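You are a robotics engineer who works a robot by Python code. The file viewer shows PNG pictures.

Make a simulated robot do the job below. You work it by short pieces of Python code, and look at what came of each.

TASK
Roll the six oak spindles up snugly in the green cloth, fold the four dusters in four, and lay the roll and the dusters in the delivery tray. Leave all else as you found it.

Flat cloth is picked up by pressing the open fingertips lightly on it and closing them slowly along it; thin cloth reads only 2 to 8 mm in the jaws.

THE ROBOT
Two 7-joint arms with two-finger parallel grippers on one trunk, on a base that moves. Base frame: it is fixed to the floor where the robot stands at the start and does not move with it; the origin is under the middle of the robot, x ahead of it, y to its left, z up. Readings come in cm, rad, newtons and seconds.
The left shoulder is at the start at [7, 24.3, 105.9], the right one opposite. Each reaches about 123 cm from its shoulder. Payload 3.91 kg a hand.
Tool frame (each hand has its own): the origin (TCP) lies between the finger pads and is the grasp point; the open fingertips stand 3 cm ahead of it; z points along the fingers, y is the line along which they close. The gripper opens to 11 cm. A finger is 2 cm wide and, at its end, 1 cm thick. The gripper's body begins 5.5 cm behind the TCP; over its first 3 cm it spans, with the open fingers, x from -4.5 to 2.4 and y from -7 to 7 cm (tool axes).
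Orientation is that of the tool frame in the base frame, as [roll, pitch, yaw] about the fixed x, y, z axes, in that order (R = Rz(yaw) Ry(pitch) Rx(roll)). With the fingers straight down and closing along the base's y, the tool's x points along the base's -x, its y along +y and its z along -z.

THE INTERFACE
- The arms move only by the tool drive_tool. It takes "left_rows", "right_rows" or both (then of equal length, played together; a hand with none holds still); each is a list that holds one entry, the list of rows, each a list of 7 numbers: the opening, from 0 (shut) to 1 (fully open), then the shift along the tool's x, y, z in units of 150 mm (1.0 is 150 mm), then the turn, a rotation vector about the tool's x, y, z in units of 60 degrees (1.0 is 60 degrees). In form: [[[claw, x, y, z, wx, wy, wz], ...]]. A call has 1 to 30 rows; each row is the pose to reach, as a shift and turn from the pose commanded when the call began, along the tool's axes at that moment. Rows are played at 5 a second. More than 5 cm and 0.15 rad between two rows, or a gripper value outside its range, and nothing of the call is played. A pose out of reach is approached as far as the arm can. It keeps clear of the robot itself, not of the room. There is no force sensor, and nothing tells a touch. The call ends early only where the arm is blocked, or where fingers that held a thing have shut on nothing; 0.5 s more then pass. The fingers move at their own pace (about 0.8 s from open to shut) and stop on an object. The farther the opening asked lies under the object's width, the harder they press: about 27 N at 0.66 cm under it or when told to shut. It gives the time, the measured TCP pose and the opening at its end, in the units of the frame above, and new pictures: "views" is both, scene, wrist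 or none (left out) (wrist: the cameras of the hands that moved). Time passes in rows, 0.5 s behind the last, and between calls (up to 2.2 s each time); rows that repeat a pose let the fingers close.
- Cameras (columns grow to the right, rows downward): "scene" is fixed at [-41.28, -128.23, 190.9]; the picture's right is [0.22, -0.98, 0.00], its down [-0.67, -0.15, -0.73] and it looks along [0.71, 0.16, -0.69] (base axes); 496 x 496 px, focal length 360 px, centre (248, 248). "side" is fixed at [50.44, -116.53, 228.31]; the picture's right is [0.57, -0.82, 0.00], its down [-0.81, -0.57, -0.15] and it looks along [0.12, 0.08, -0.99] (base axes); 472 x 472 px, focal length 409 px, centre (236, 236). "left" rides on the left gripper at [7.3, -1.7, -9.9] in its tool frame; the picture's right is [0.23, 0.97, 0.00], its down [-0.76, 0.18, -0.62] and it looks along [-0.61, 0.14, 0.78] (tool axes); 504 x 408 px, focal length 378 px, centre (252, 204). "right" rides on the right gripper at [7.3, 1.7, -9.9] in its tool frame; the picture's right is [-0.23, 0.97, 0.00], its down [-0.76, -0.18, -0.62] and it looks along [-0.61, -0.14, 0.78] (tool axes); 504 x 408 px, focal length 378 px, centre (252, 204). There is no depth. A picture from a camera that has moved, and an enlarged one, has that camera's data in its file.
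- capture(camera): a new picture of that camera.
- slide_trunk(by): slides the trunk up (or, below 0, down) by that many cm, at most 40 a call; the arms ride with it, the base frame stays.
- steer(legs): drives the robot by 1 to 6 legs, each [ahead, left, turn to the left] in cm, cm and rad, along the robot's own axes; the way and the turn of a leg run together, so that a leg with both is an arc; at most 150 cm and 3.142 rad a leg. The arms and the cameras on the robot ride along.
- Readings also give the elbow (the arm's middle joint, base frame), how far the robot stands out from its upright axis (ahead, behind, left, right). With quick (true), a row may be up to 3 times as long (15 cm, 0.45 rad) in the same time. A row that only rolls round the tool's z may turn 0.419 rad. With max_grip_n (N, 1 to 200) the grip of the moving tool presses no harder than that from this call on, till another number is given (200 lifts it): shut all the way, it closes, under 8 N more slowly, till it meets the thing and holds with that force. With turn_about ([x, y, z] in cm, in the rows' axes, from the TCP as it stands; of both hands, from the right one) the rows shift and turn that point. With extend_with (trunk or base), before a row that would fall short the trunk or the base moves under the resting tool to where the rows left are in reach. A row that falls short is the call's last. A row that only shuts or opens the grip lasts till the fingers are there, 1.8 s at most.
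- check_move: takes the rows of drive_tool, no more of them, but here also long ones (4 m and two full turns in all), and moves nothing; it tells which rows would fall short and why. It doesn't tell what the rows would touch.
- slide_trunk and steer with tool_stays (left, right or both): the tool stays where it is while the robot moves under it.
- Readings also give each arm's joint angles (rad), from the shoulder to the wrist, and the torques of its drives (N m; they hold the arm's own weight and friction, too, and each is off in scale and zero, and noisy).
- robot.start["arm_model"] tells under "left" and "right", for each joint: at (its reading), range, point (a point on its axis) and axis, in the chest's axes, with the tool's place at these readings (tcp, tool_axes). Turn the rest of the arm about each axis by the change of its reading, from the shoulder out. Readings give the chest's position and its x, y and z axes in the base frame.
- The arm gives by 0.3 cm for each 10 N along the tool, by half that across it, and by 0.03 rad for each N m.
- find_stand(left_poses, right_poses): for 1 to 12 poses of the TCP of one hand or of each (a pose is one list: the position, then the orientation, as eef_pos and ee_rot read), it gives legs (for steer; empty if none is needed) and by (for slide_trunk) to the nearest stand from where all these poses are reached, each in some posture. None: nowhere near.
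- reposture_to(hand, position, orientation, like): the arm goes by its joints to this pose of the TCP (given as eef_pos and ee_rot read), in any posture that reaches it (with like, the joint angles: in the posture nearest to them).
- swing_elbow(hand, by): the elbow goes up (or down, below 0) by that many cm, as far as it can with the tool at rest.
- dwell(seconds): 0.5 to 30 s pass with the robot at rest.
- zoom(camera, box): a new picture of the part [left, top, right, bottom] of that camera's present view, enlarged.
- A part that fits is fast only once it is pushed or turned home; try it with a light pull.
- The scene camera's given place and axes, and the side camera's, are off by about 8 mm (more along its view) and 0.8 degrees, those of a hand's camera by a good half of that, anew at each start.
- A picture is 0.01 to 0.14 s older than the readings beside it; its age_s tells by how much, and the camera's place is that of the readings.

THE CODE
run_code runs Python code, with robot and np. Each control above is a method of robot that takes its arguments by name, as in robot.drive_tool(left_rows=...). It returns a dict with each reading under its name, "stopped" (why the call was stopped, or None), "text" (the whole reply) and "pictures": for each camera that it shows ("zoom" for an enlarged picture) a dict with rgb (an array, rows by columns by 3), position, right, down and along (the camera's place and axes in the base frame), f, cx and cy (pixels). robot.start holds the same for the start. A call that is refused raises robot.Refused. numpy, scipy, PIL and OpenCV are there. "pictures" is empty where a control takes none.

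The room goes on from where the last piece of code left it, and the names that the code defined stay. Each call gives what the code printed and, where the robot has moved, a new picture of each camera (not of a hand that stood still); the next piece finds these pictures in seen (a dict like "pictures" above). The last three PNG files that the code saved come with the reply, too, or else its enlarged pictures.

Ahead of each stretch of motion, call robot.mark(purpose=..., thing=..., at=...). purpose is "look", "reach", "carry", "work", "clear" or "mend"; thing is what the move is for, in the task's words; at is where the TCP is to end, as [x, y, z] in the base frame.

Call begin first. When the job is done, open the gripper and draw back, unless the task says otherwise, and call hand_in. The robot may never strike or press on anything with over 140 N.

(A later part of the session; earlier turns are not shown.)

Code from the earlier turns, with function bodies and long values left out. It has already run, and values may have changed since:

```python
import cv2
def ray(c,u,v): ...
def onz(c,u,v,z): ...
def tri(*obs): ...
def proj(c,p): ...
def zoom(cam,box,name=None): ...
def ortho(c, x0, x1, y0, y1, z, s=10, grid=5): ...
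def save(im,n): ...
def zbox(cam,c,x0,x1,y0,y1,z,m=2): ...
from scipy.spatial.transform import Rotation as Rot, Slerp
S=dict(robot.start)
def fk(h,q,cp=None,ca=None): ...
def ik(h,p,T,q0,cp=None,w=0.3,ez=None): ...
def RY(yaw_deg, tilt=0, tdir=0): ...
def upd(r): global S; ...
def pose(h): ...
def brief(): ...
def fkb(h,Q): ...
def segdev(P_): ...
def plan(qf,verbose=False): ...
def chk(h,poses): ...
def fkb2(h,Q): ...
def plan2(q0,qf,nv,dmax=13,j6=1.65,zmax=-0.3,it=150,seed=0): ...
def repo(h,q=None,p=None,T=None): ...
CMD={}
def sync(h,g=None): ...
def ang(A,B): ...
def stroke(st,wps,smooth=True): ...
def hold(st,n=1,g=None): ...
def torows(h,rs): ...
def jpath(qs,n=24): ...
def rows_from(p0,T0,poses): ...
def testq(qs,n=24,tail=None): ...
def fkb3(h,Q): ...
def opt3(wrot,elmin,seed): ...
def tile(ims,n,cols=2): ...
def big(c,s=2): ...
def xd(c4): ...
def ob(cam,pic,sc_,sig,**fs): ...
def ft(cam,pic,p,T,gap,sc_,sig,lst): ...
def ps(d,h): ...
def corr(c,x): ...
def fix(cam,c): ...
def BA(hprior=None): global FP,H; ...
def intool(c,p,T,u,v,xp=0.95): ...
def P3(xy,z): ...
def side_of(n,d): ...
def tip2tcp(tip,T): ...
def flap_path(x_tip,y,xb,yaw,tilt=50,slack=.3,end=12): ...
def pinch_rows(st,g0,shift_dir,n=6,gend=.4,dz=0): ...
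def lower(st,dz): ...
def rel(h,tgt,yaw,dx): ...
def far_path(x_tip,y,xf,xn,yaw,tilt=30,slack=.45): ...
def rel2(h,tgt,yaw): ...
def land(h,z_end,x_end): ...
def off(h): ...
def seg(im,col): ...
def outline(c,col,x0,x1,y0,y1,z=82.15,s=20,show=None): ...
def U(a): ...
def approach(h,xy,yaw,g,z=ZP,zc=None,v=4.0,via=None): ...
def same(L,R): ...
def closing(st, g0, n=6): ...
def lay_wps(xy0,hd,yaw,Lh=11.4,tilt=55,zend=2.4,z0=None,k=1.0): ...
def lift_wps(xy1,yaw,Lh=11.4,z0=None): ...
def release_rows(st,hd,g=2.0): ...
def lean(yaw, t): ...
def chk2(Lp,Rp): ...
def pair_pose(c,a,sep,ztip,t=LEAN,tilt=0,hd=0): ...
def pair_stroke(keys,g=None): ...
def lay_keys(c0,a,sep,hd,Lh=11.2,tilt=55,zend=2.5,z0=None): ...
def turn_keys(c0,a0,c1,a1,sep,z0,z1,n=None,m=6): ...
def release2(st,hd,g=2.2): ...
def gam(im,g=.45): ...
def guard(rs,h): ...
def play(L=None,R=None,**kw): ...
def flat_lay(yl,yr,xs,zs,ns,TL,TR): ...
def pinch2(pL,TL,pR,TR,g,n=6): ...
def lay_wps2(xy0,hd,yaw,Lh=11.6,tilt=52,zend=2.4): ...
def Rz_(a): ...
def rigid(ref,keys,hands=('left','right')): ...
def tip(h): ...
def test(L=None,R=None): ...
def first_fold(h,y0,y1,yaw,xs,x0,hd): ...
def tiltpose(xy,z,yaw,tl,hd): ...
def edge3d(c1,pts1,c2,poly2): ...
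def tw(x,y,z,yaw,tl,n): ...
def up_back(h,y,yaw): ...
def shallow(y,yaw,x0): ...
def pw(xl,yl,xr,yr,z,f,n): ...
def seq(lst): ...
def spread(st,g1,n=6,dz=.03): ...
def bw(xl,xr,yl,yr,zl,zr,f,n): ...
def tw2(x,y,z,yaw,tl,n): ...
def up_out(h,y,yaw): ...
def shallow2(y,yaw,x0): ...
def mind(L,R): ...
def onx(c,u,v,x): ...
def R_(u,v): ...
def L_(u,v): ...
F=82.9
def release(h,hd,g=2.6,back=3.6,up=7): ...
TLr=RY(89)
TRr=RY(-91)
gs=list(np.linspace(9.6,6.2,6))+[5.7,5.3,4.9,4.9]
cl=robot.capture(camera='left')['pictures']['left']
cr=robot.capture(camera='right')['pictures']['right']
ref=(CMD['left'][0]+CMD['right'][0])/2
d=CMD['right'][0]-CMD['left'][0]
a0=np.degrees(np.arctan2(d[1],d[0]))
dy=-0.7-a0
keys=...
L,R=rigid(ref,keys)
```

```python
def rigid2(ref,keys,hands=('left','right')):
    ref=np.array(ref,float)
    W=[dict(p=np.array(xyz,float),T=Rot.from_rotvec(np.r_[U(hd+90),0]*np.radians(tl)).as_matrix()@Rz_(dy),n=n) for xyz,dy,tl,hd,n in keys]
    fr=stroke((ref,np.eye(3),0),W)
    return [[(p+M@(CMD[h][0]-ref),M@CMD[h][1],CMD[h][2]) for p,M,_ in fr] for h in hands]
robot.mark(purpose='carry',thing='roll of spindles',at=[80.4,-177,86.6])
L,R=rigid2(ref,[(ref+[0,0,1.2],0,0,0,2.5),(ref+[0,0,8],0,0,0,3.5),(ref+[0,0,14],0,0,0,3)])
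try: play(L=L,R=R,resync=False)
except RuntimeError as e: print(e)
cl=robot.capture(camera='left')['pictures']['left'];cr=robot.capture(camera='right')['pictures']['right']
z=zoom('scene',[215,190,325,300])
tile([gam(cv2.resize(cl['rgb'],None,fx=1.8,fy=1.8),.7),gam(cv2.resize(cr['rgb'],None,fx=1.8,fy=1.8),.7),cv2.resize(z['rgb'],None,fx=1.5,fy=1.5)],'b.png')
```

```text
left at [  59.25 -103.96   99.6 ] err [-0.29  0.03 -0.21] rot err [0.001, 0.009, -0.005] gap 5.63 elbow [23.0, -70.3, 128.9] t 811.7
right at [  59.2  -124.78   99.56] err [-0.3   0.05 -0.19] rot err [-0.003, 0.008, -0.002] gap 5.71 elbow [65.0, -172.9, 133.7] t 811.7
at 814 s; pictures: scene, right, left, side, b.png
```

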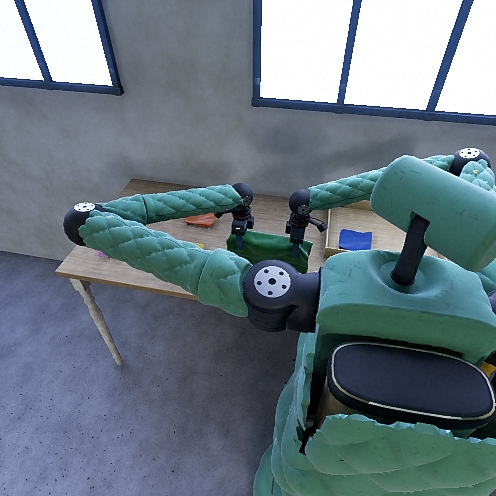

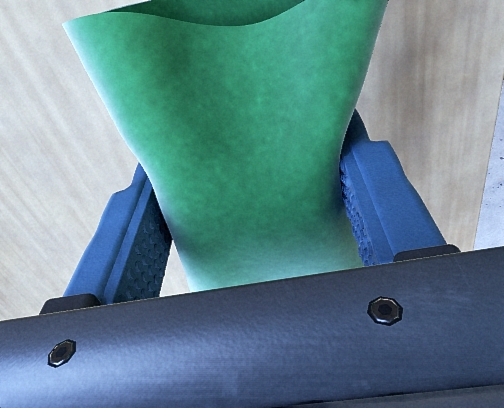

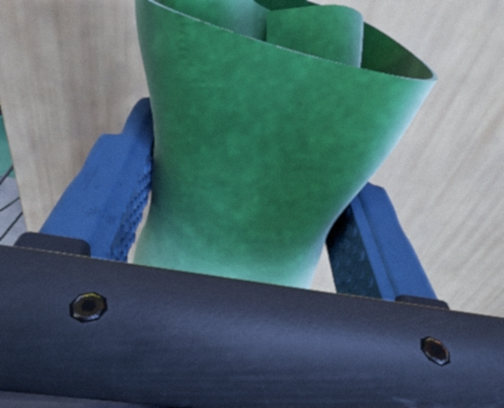

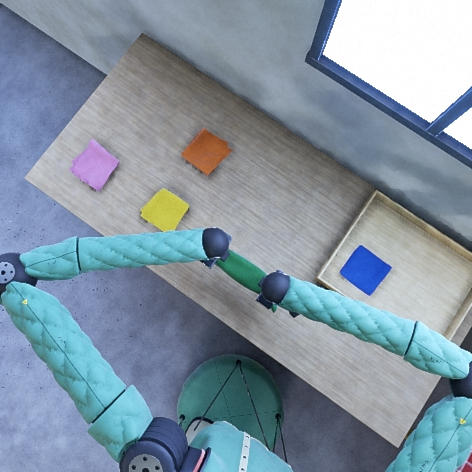

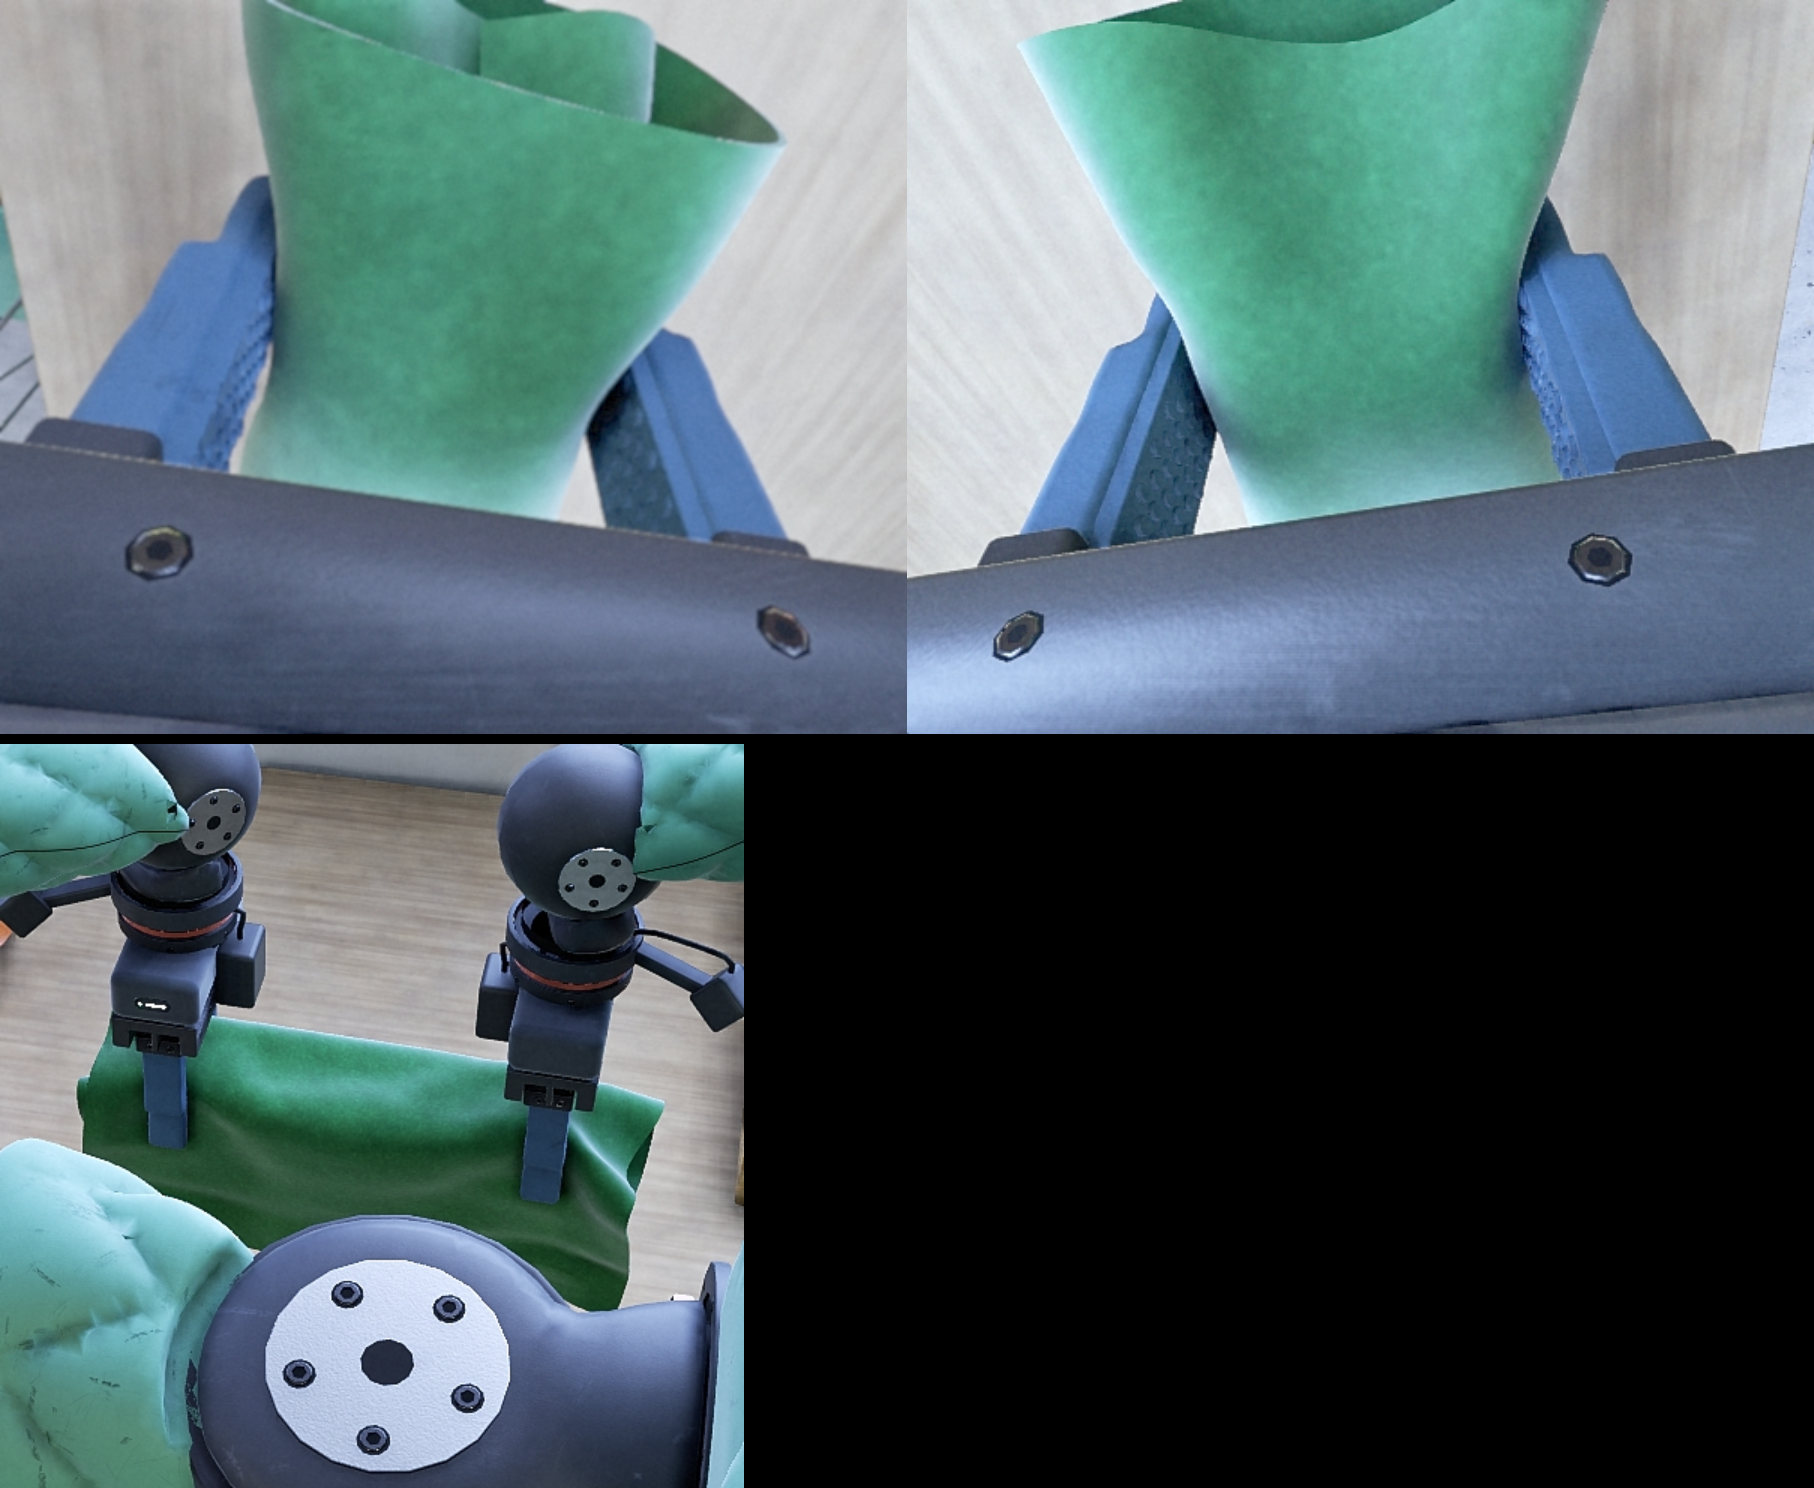

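```python
sync('left',4.9);sync('right',4.9)
ref=(CMD['left'][0]+CMD['right'][0])/2;d=CMD['right'][0]-CMD['left'][0];a0=np.degrees(np.arctan2(d[1],d[0]));dy=-0.7-a0
keys=[([61,-118,102.5],5,0,0,3.5),([78,-146,103],52,0,0,11),([89.5,-163.5,103],dy-4,0,0,8),([90.8,-166,102],dy,0,0,2.5)]
L,R=rigid2(ref,keys);print(len(L),max(abs(np.linalg.norm(a[0]-b[0])-np.linalg.norm(d)) for a,b in zip(L,R)))
try: play(L=L,R=R,resync=False)
except RuntimeError as e: print(e)
cl=robot.capture(camera='left')['pictures']['left'];cr=robot.capture(camera='right')['pictures']['right']
z=zoom('scene',[325,170,455,300]);cs=fix('side',zoom('side',[322,200,472,380]))
tile([cv2.resize(cl['rgb'],None,fx=1.8,fy=1.8),cv2.resize(cr['rgb'],None,fx=1.8,fy=1.8),cv2.resize(z['rgb'],None,fx=1.5,fy=1.5),ortho(cs,70,113,-188,-134,88.2,16)],'b.png')
```

```text
27 1.0658141036401503e-14
left at [  80.52 -166.14  101.84] err [ 0.13 -0.27 -0.18] rot err [-0.0, -0.005, 0.004] gap 5.6 elbow [63.69, -119.3, 132.6] t 820.5
right at [ 101.29 -166.18  102.21] err [ 0.08 -0.05  0.23] rot err [0.003, -0.007, 0.003] gap 5.48 elbow [59.8, -195.1, 130.3] t 820.5
at 821 s; pictures: scene, right, left, side, b.png
```

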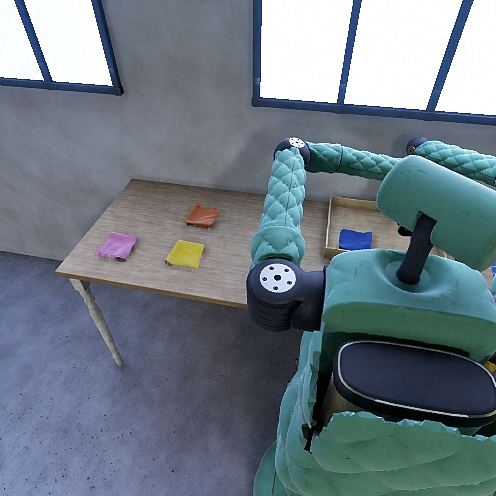

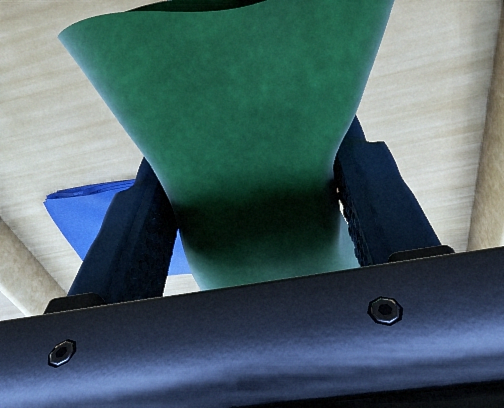

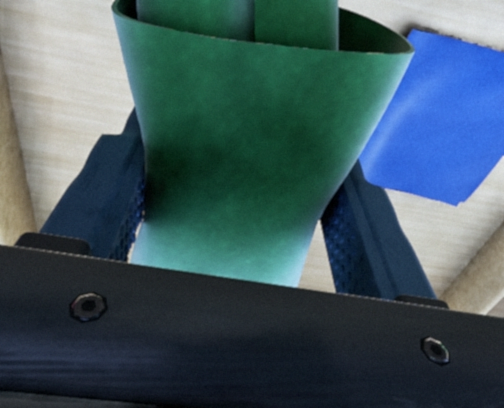

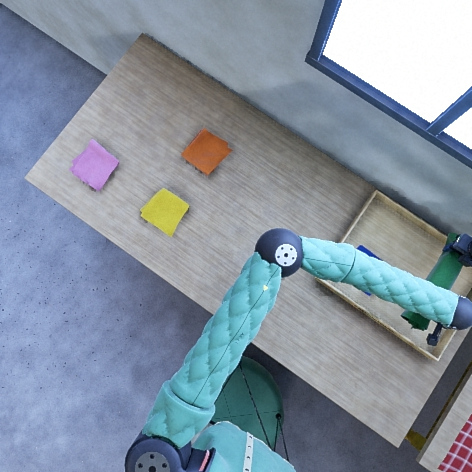

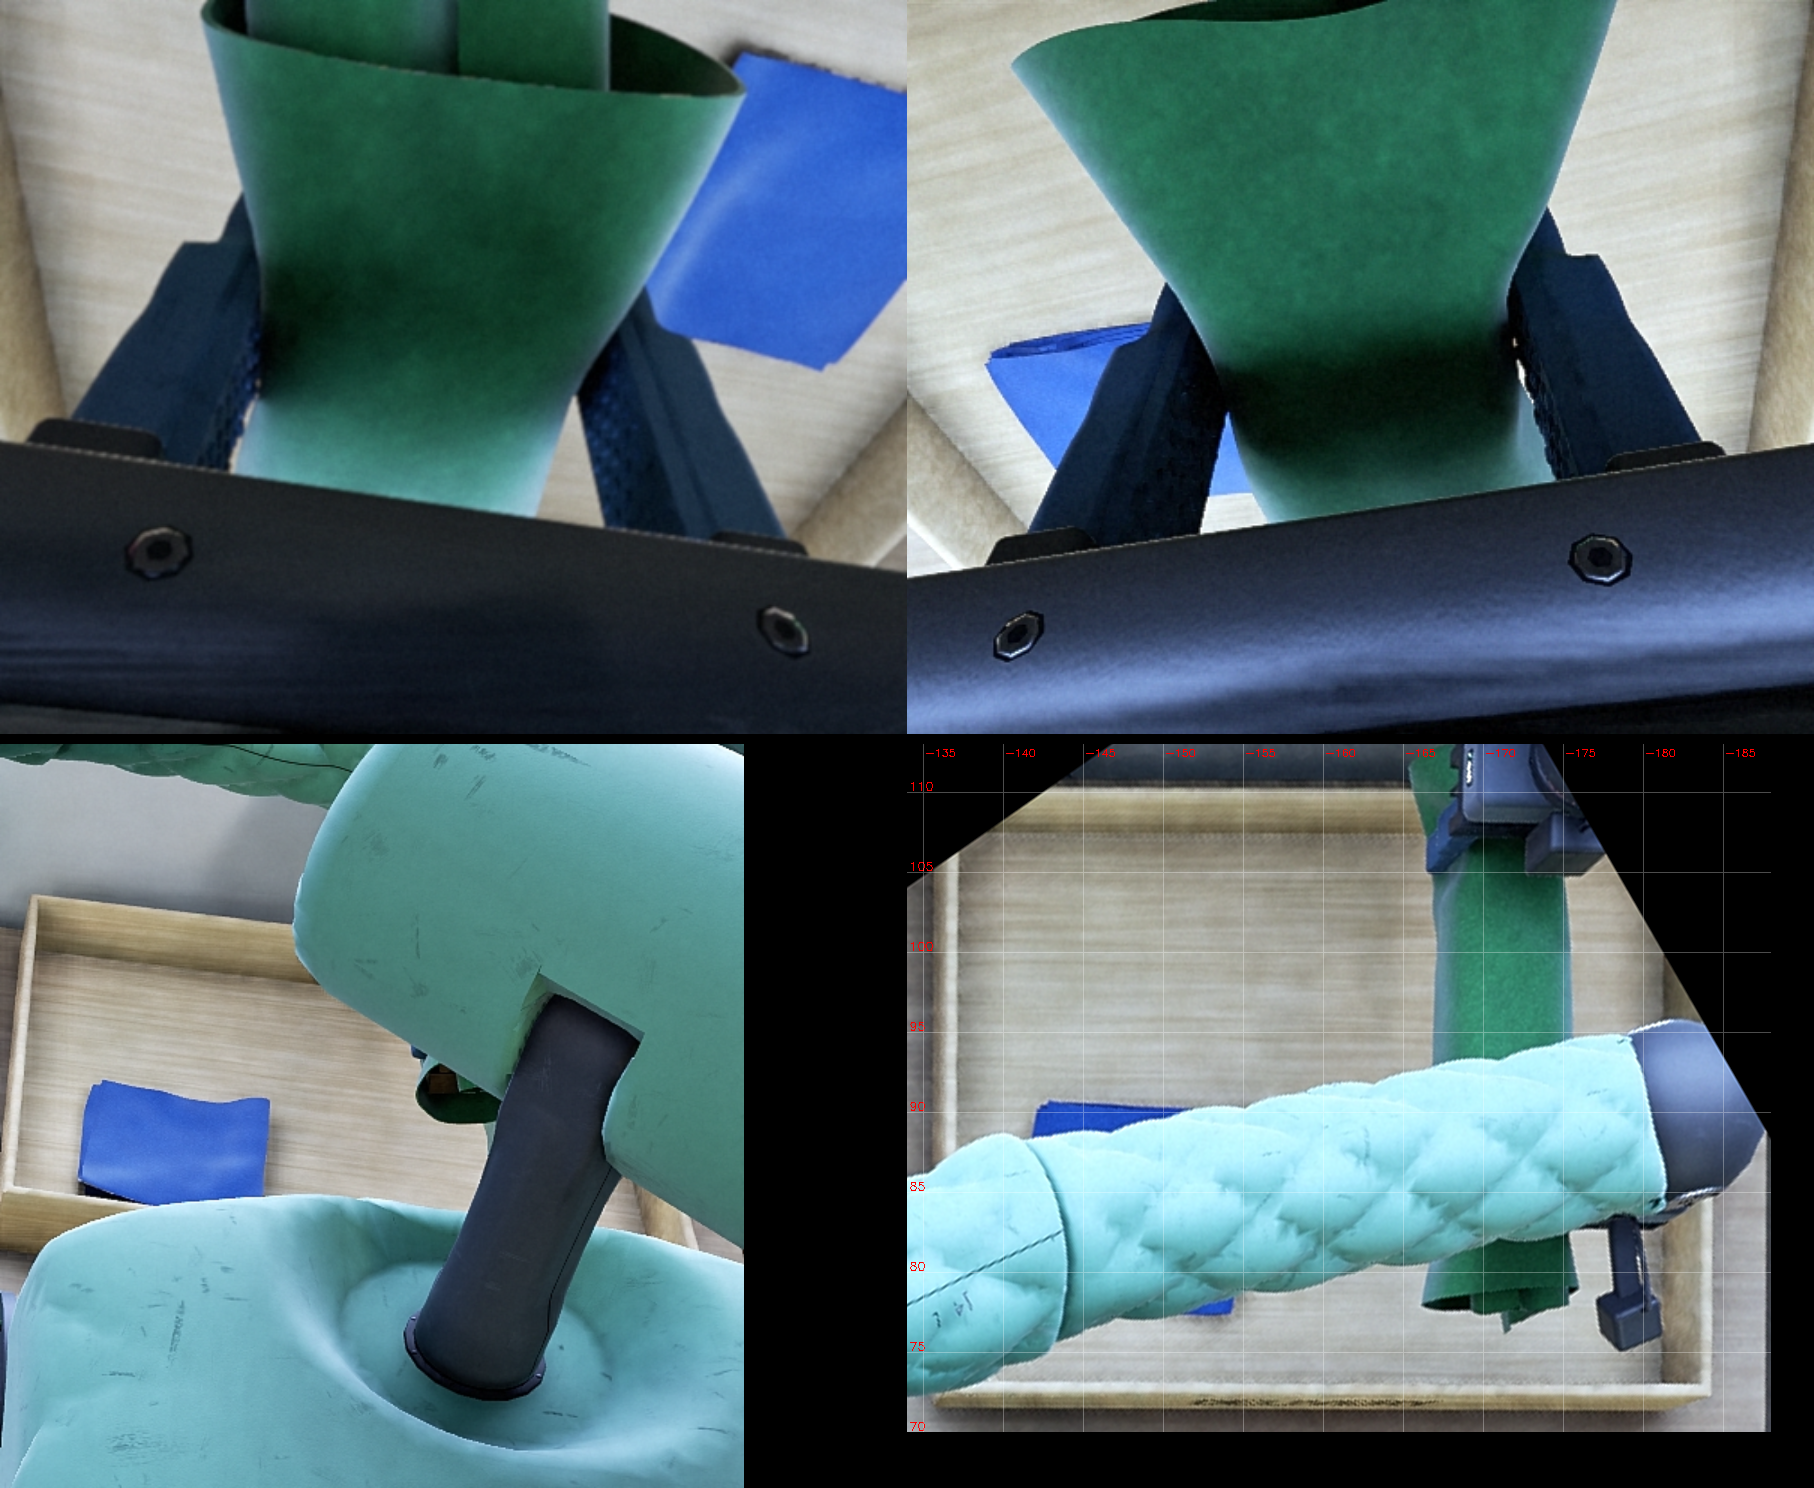

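```python
z=zoom('scene',[388,212,422,246]);cs2=fix('side',zoom('side',[390,295,450,355]))
tile([gam(cv2.resize(z['rgb'],None,fx=1.8,fy=1.8),.6),gam(cv2.resize(cs2['rgb'],None,fx=1.8,fy=1.8),.7)],'b.png')
for zz in(F,):
    print('L floor/wall',[onz(cl,*L_(u,v),zz).round(1).tolist() for u,v in((3,100),(30,230),(62,410))])
    print('R floor/wall',[onz(cr,*R_(u,v),zz).round(1).tolist() for u,v in((1793,100),(1772,260),(1753,430))])
    print('blue L',[onz(cl,*L_(u,v),zz+.6).round(1).tolist() for u,v in((742,55),(660,260),(825,370))])
print(S['left_joint torques'],S['right_joint torques'])
```

```text
L floor/wall [[85.9, -184.4, 82.9], [92.0, -184.4, 82.9], [103.8, -184.7, 82.9]]
R floor/wall [[95.5, -183.5, 82.9], [87.6, -183.5, 82.9], [75.8, -183.7, 82.9]]
blue L [[77.9, -155.6, 83.5], [87.1, -155.2, 83.5], [91.6, -144.0, 83.5]]
[66.02, 2.49, 17.26, -1.81, 0.08, -1.1, -0.42] [54.9, -0.45, 18.2, -3.77, -0.57, 0.12, -0.14]
at 821 s; pictures: b.png
```

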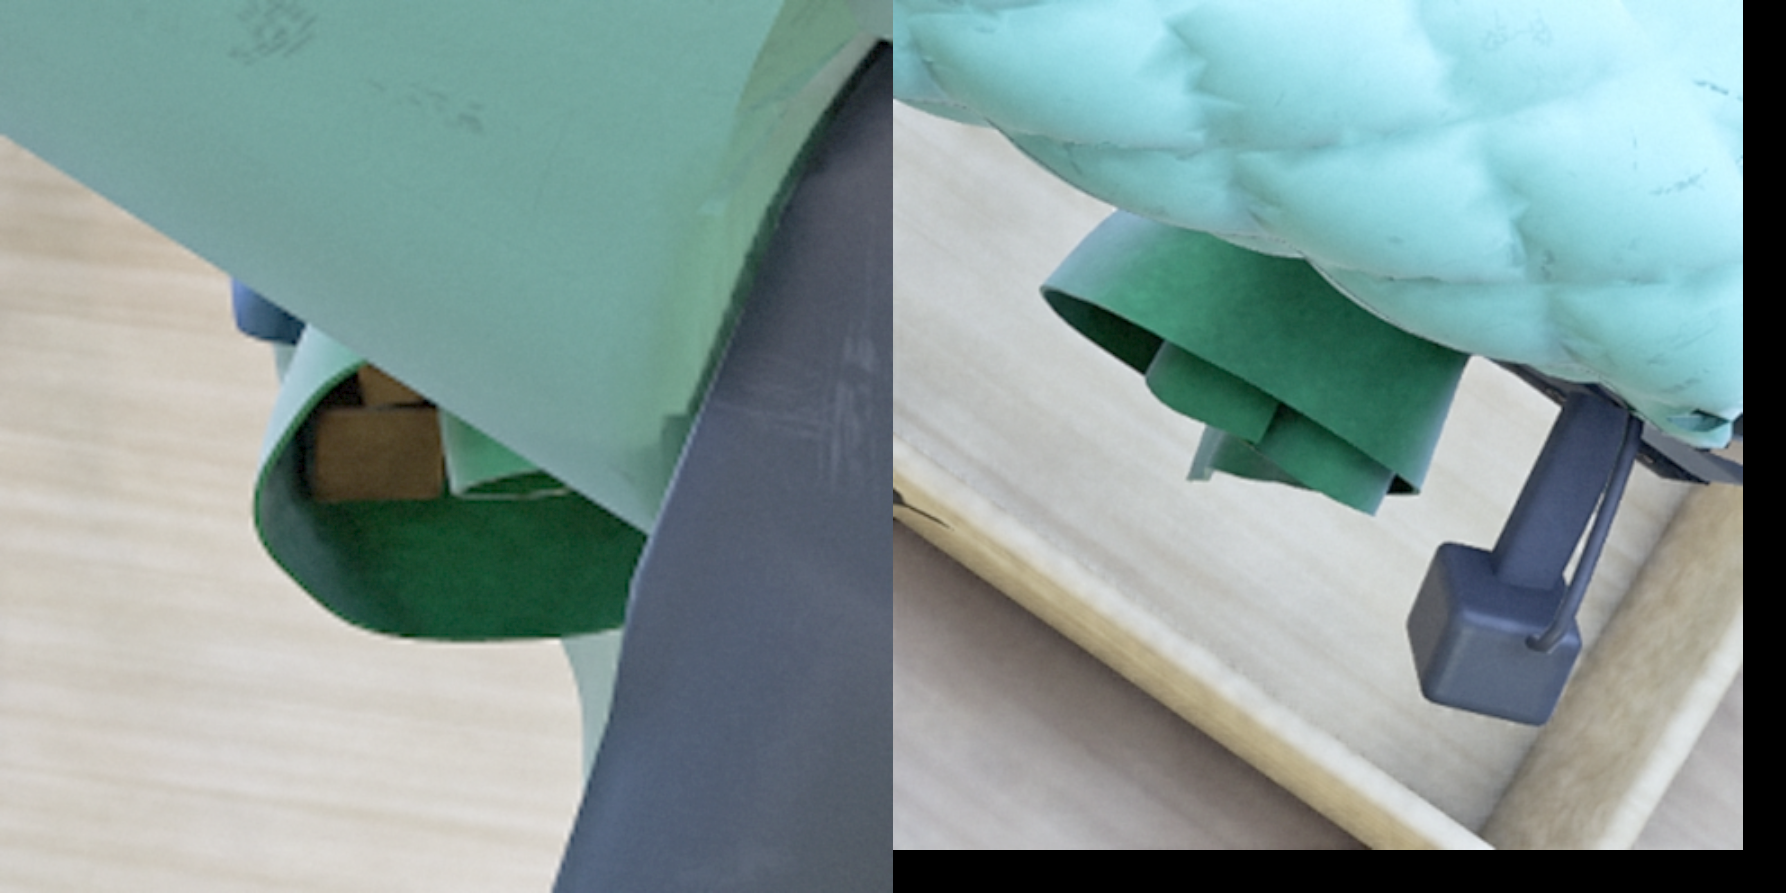

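```python
sync('left',4.9);sync('right',4.9)
ref=(CMD['left'][0]+CMD['right'][0])/2;d=CMD['right'][0]-CMD['left'][0];print(ref,d)
ze=87.6;xr=91.3
keys=[([xr,-166.4,97],0,0,0,2.5),([xr,-167.6,ze+5.3],0,0,0,2.5),([xr,-171,ze+4.0],0,0,0,2.5),([xr,-175.3,ze+1.1],0,0,0,3.5),([xr,-177.0,ze+.4],0,0,0,2),([xr,-177.3,ze],0,0,0,1.5)]
L,R=rigid2(ref,keys)
# level the pair on the way
for i in range(len(L)):
    k=min(1,i/6)*d[2]/2;L[i]=(L[i][0]+[0,0,k],)+L[i][1:];R[i]=(R[i][0]-[0,0,k],)+R[i][1:]
try: play(L=L,R=R,resync=False)
except RuntimeError as e: print(e)
print(S['left_joint torques'],S['right_joint torques'])
cl=robot.capture(camera='left')['pictures']['left'];cr=robot.capture(camera='right')['pictures']['right']
z=zoom('scene',[400,215,460,275]);cs=fix('side',zoom('side',[372,240,472,370]))
tile([cv2.resize(cl['rgb'],None,fx=1.8,fy=1.8),cv2.resize(cr['rgb'],None,fx=1.8,fy=1.8),cv2.resize(z['rgb'],None,fx=1.5,fy=1.5),ortho(cs,70,113,-188,-150,85,16)],'b.png')
```

```text
[  90.91 -166.16  102.03] [20.77 -0.04  0.37]
left at [  80.86 -177.17   87.57] err [-0.05  0.11 -0.03] rot err [0.005, -0.003, 0.002] gap 5.57 elbow [63.2, -131.9, 122.7] t 824.5
right at [ 101.63 -177.37   87.78] err [-0.06 -0.05  0.18] rot err [-0.002, 0.0, 0.001] gap 5.45 elbow [57.9, -198.7, 123.4] t 824.5
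[62.66, -2.82, 16.71, 0.59, 0.38, -0.86, -0.58] [51.64, 1.37, 15.79, -3.49, -0.4, 0.13, 0.08]
at 827 s; pictures: scene, right, left, side, b.png
```

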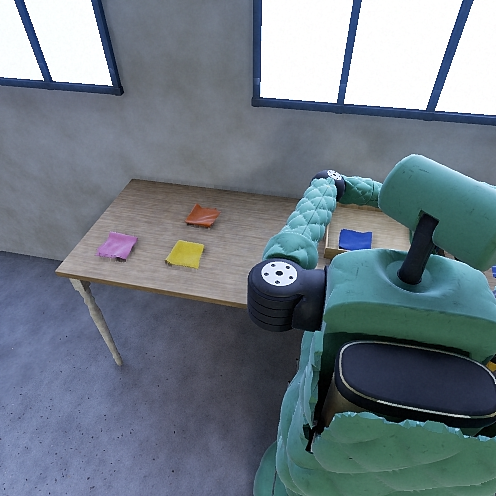

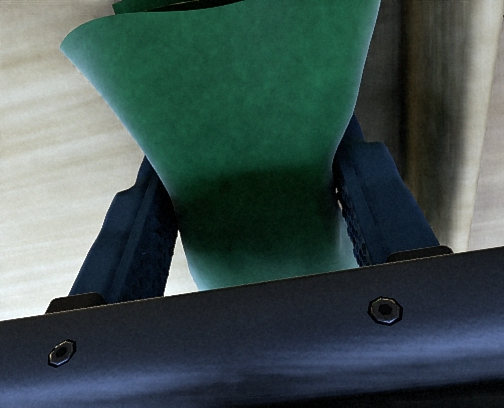

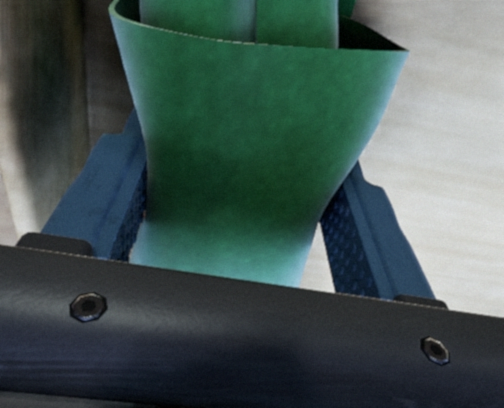

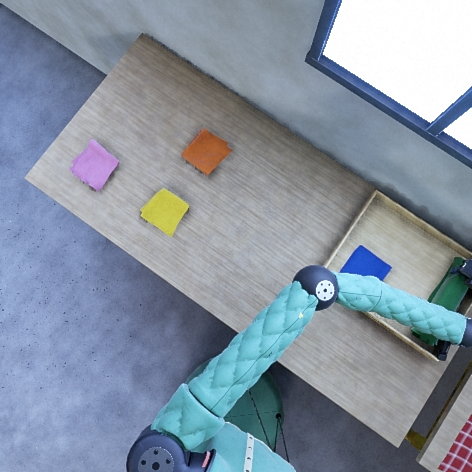

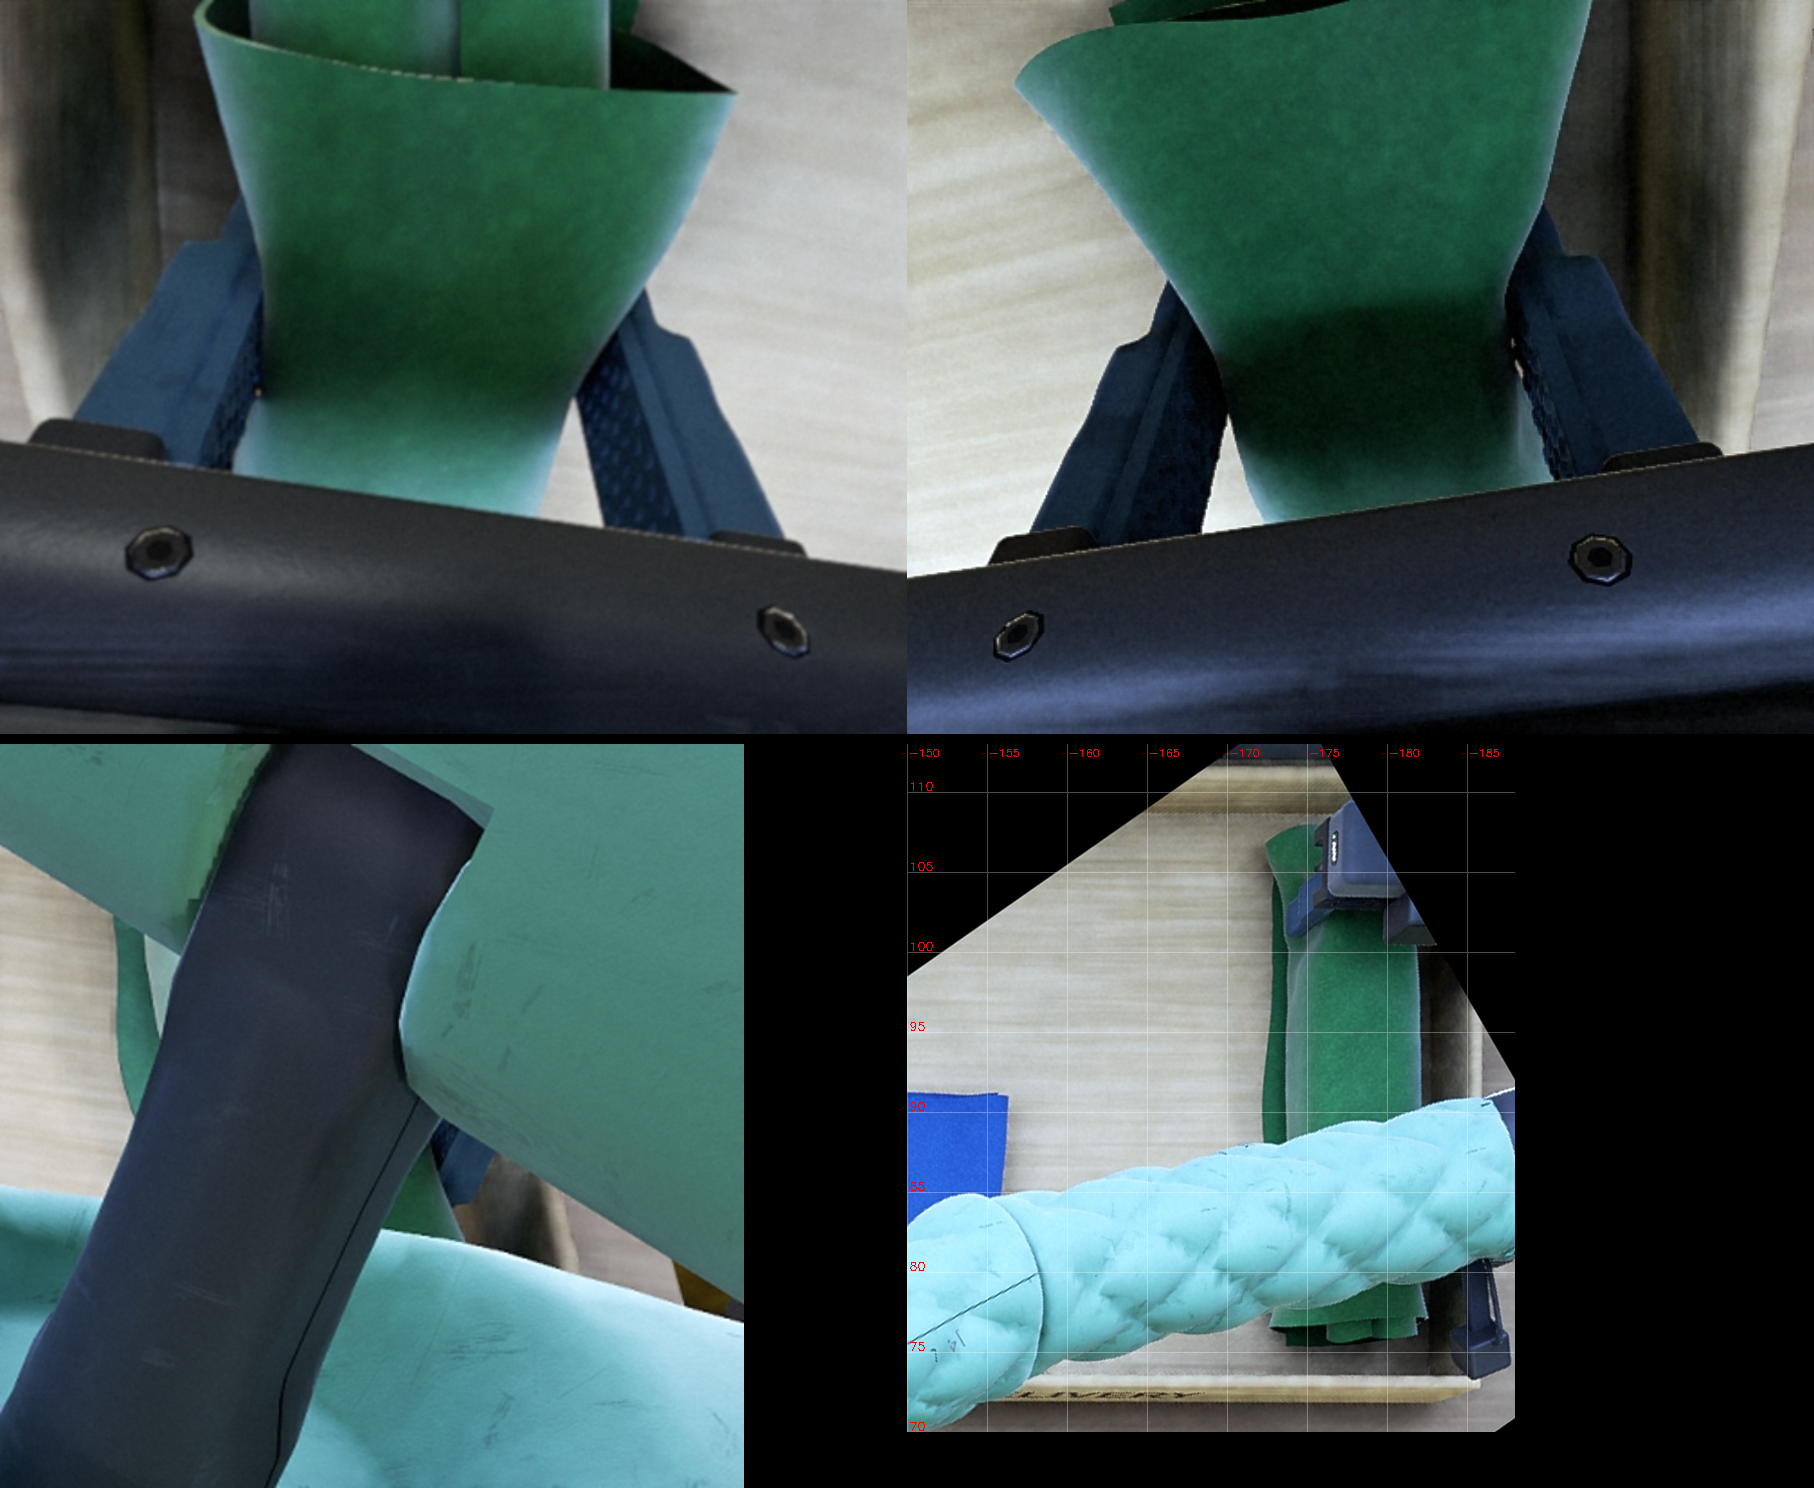

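```python
L=stroke(CMD['left'],[dict(d=[0,0,-.7],n=3)],smooth=False);R=stroke(CMD['right'],[dict(d=[0,0,-.7],n=3)],smooth=False)
try: play(L=L,R=R,resync=False)
except RuntimeError as e: print(e)
print(S['left_joint torques'],S['right_joint torques'])
```

```text
left at [  80.77 -177.34   87.26] err [-0.14 -0.06  0.36] rot err [0.01, -0.003, 0.0] gap 5.54 elbow [63.1, -132.3, 122.3] t 831.4
right at [ 101.62 -177.47   87.49] err [-0.06 -0.15  0.59] rot err [0.002, -0.0, 0.007] gap 5.42 elbow [58.0, -198.4, 123.0] t 831.4
[56.66, 1.01, 13.02, 1.02, 0.33, -0.91, -0.37] [43.06, -1.12, 12.63, -2.41, -0.15, 0.67, -0.01]
at 832 s; pictures: scene, right, left, side
```

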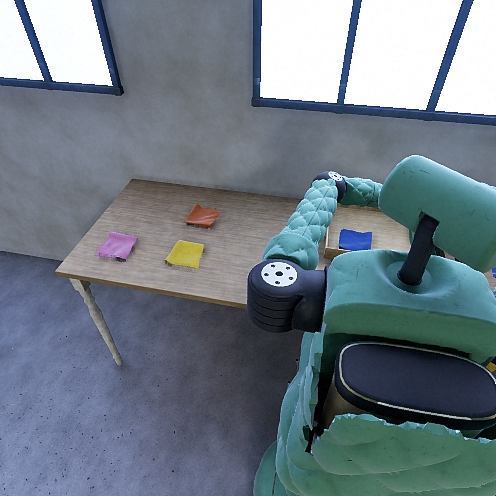

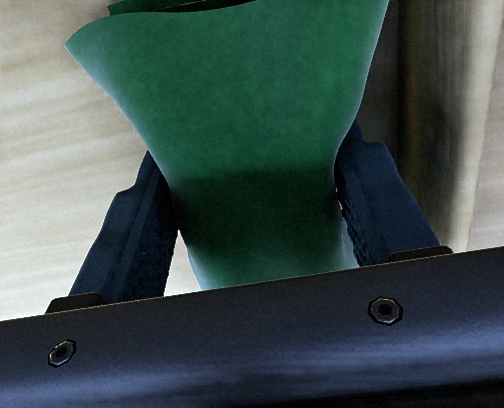

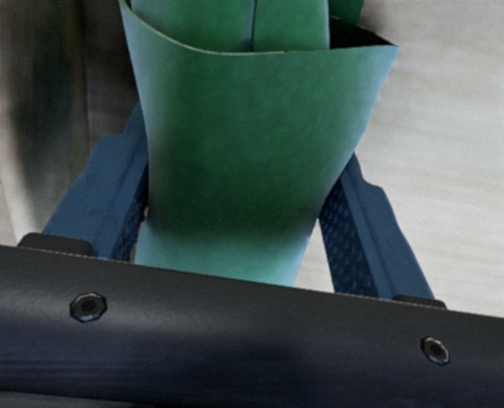

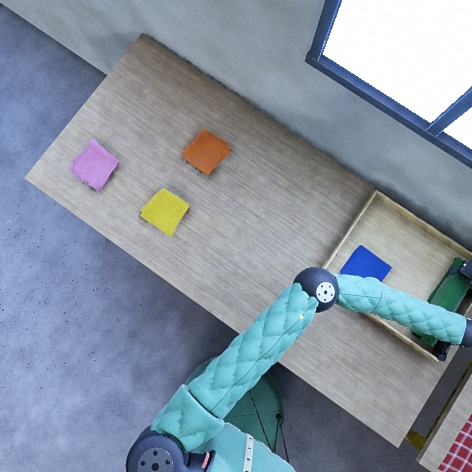

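```python
robot.mark(purpose='clear',thing='roll of spindles',at=[80.9,-177.2,98])
def off(h): return stroke(CMD[h],[dict(d=[0,0,.3],g=5.7,n=1),dict(d=[0,.15,0],g=8.2,n=5),dict(d=[0,0,.1],n=1),dict(d=[0,0,4],n=3),dict(d=[0,0,6.5],n=3)])
L=off('left');R=off('right')
try: play(L=L,R=R,resync=False)
except RuntimeError as e: print(e)
cl=robot.capture(camera='left')['pictures']['left'];cr=robot.capture(camera='right')['pictures']['right']
cs=fix('side',zoom('side',[372,240,472,370]))
tile([gam(cv2.resize(cl['rgb'],None,fx=1.8,fy=1.8),.7),gam(cv2.resize(cr['rgb'],None,fx=1.8,fy=1.8),.7),ortho(cs,70,113,-188,-150,85,16)],'b.png')
```

```text
left at [  80.84 -176.94   97.77] err [-0.07  0.19 -0.03] rot err [0.01, 0.002, 0.0] gap 8.21 elbow [63.6, -130.4, 128.9] t 841.8
right at [ 101.6  -177.07   97.89] err [-0.09  0.1   0.09] rot err [-0.002, 0.001, -0.004] gap 8.24 elbow [57.1, -200.1, 128.2] t 841.8
at 842 s; pictures: scene, right, left, side, b.png
```

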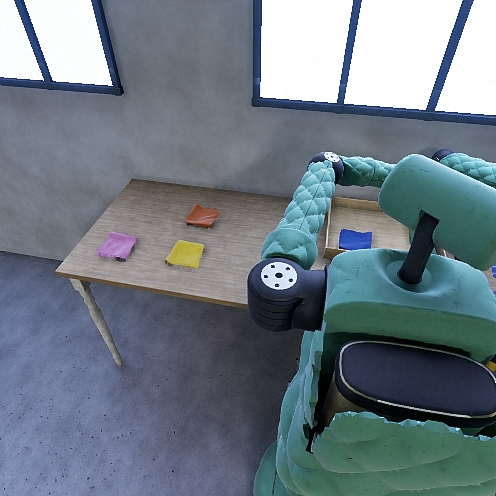

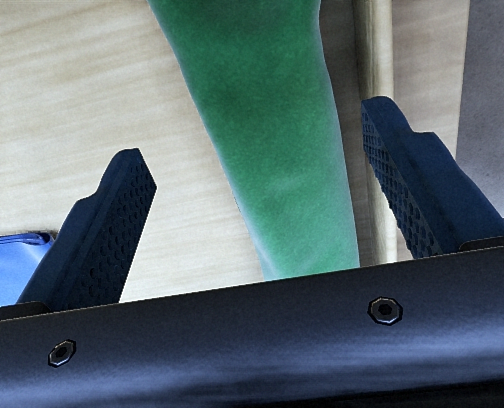

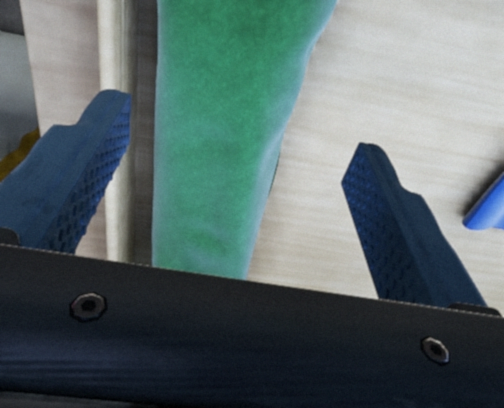

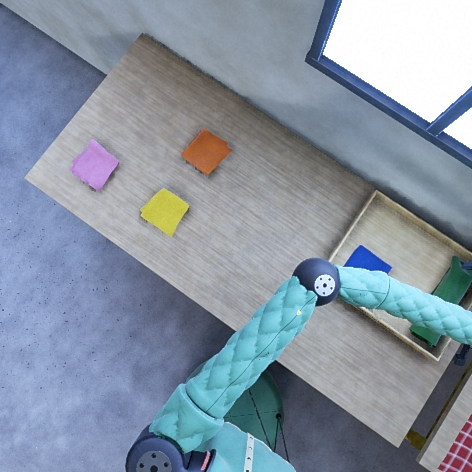

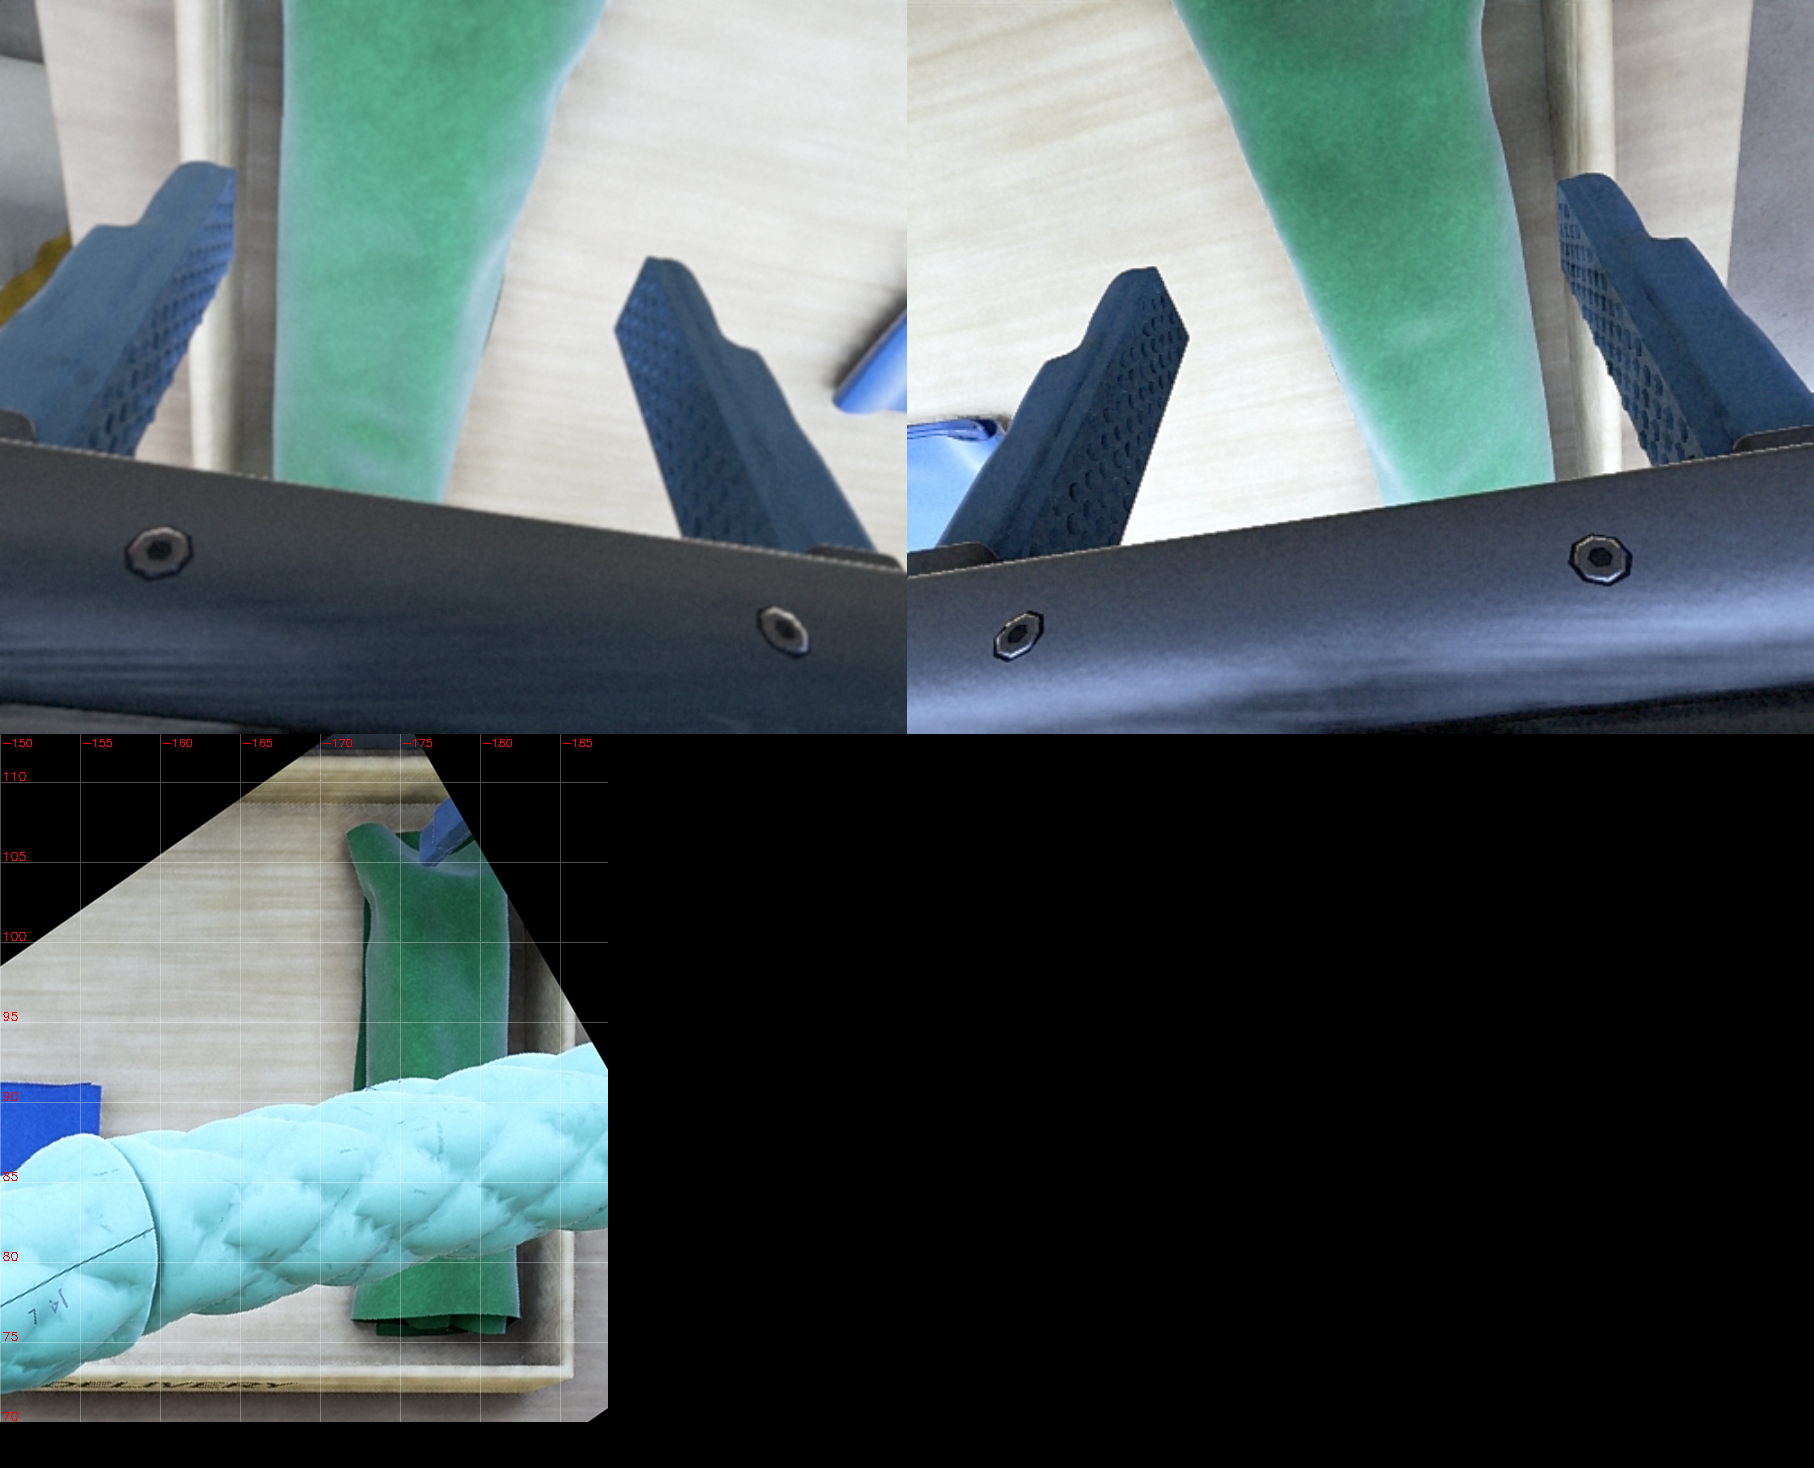

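```python
zp=fix('side',zoom('side',[55,125,135,205]));zy=fix('side',zoom('side',[125,172,205,252]));zo=fix('side',zoom('side',[165,112,245,192]))
ims=[ortho(zp,50,73,-58,-35,82.8,26),ortho(zy,50,73,-90,-67,82.8,26),ortho(zo,77,100,-89,-66,82.8,26)]
for b in([92,222,142,272],[160,228,210,278],[178,191,228,241]): ims.append(cv2.resize(zoom('scene',b)['rgb'],(598,598)))
tile(ims,'a.png',3)
```

```text
at 842 s; pictures: a.png
```

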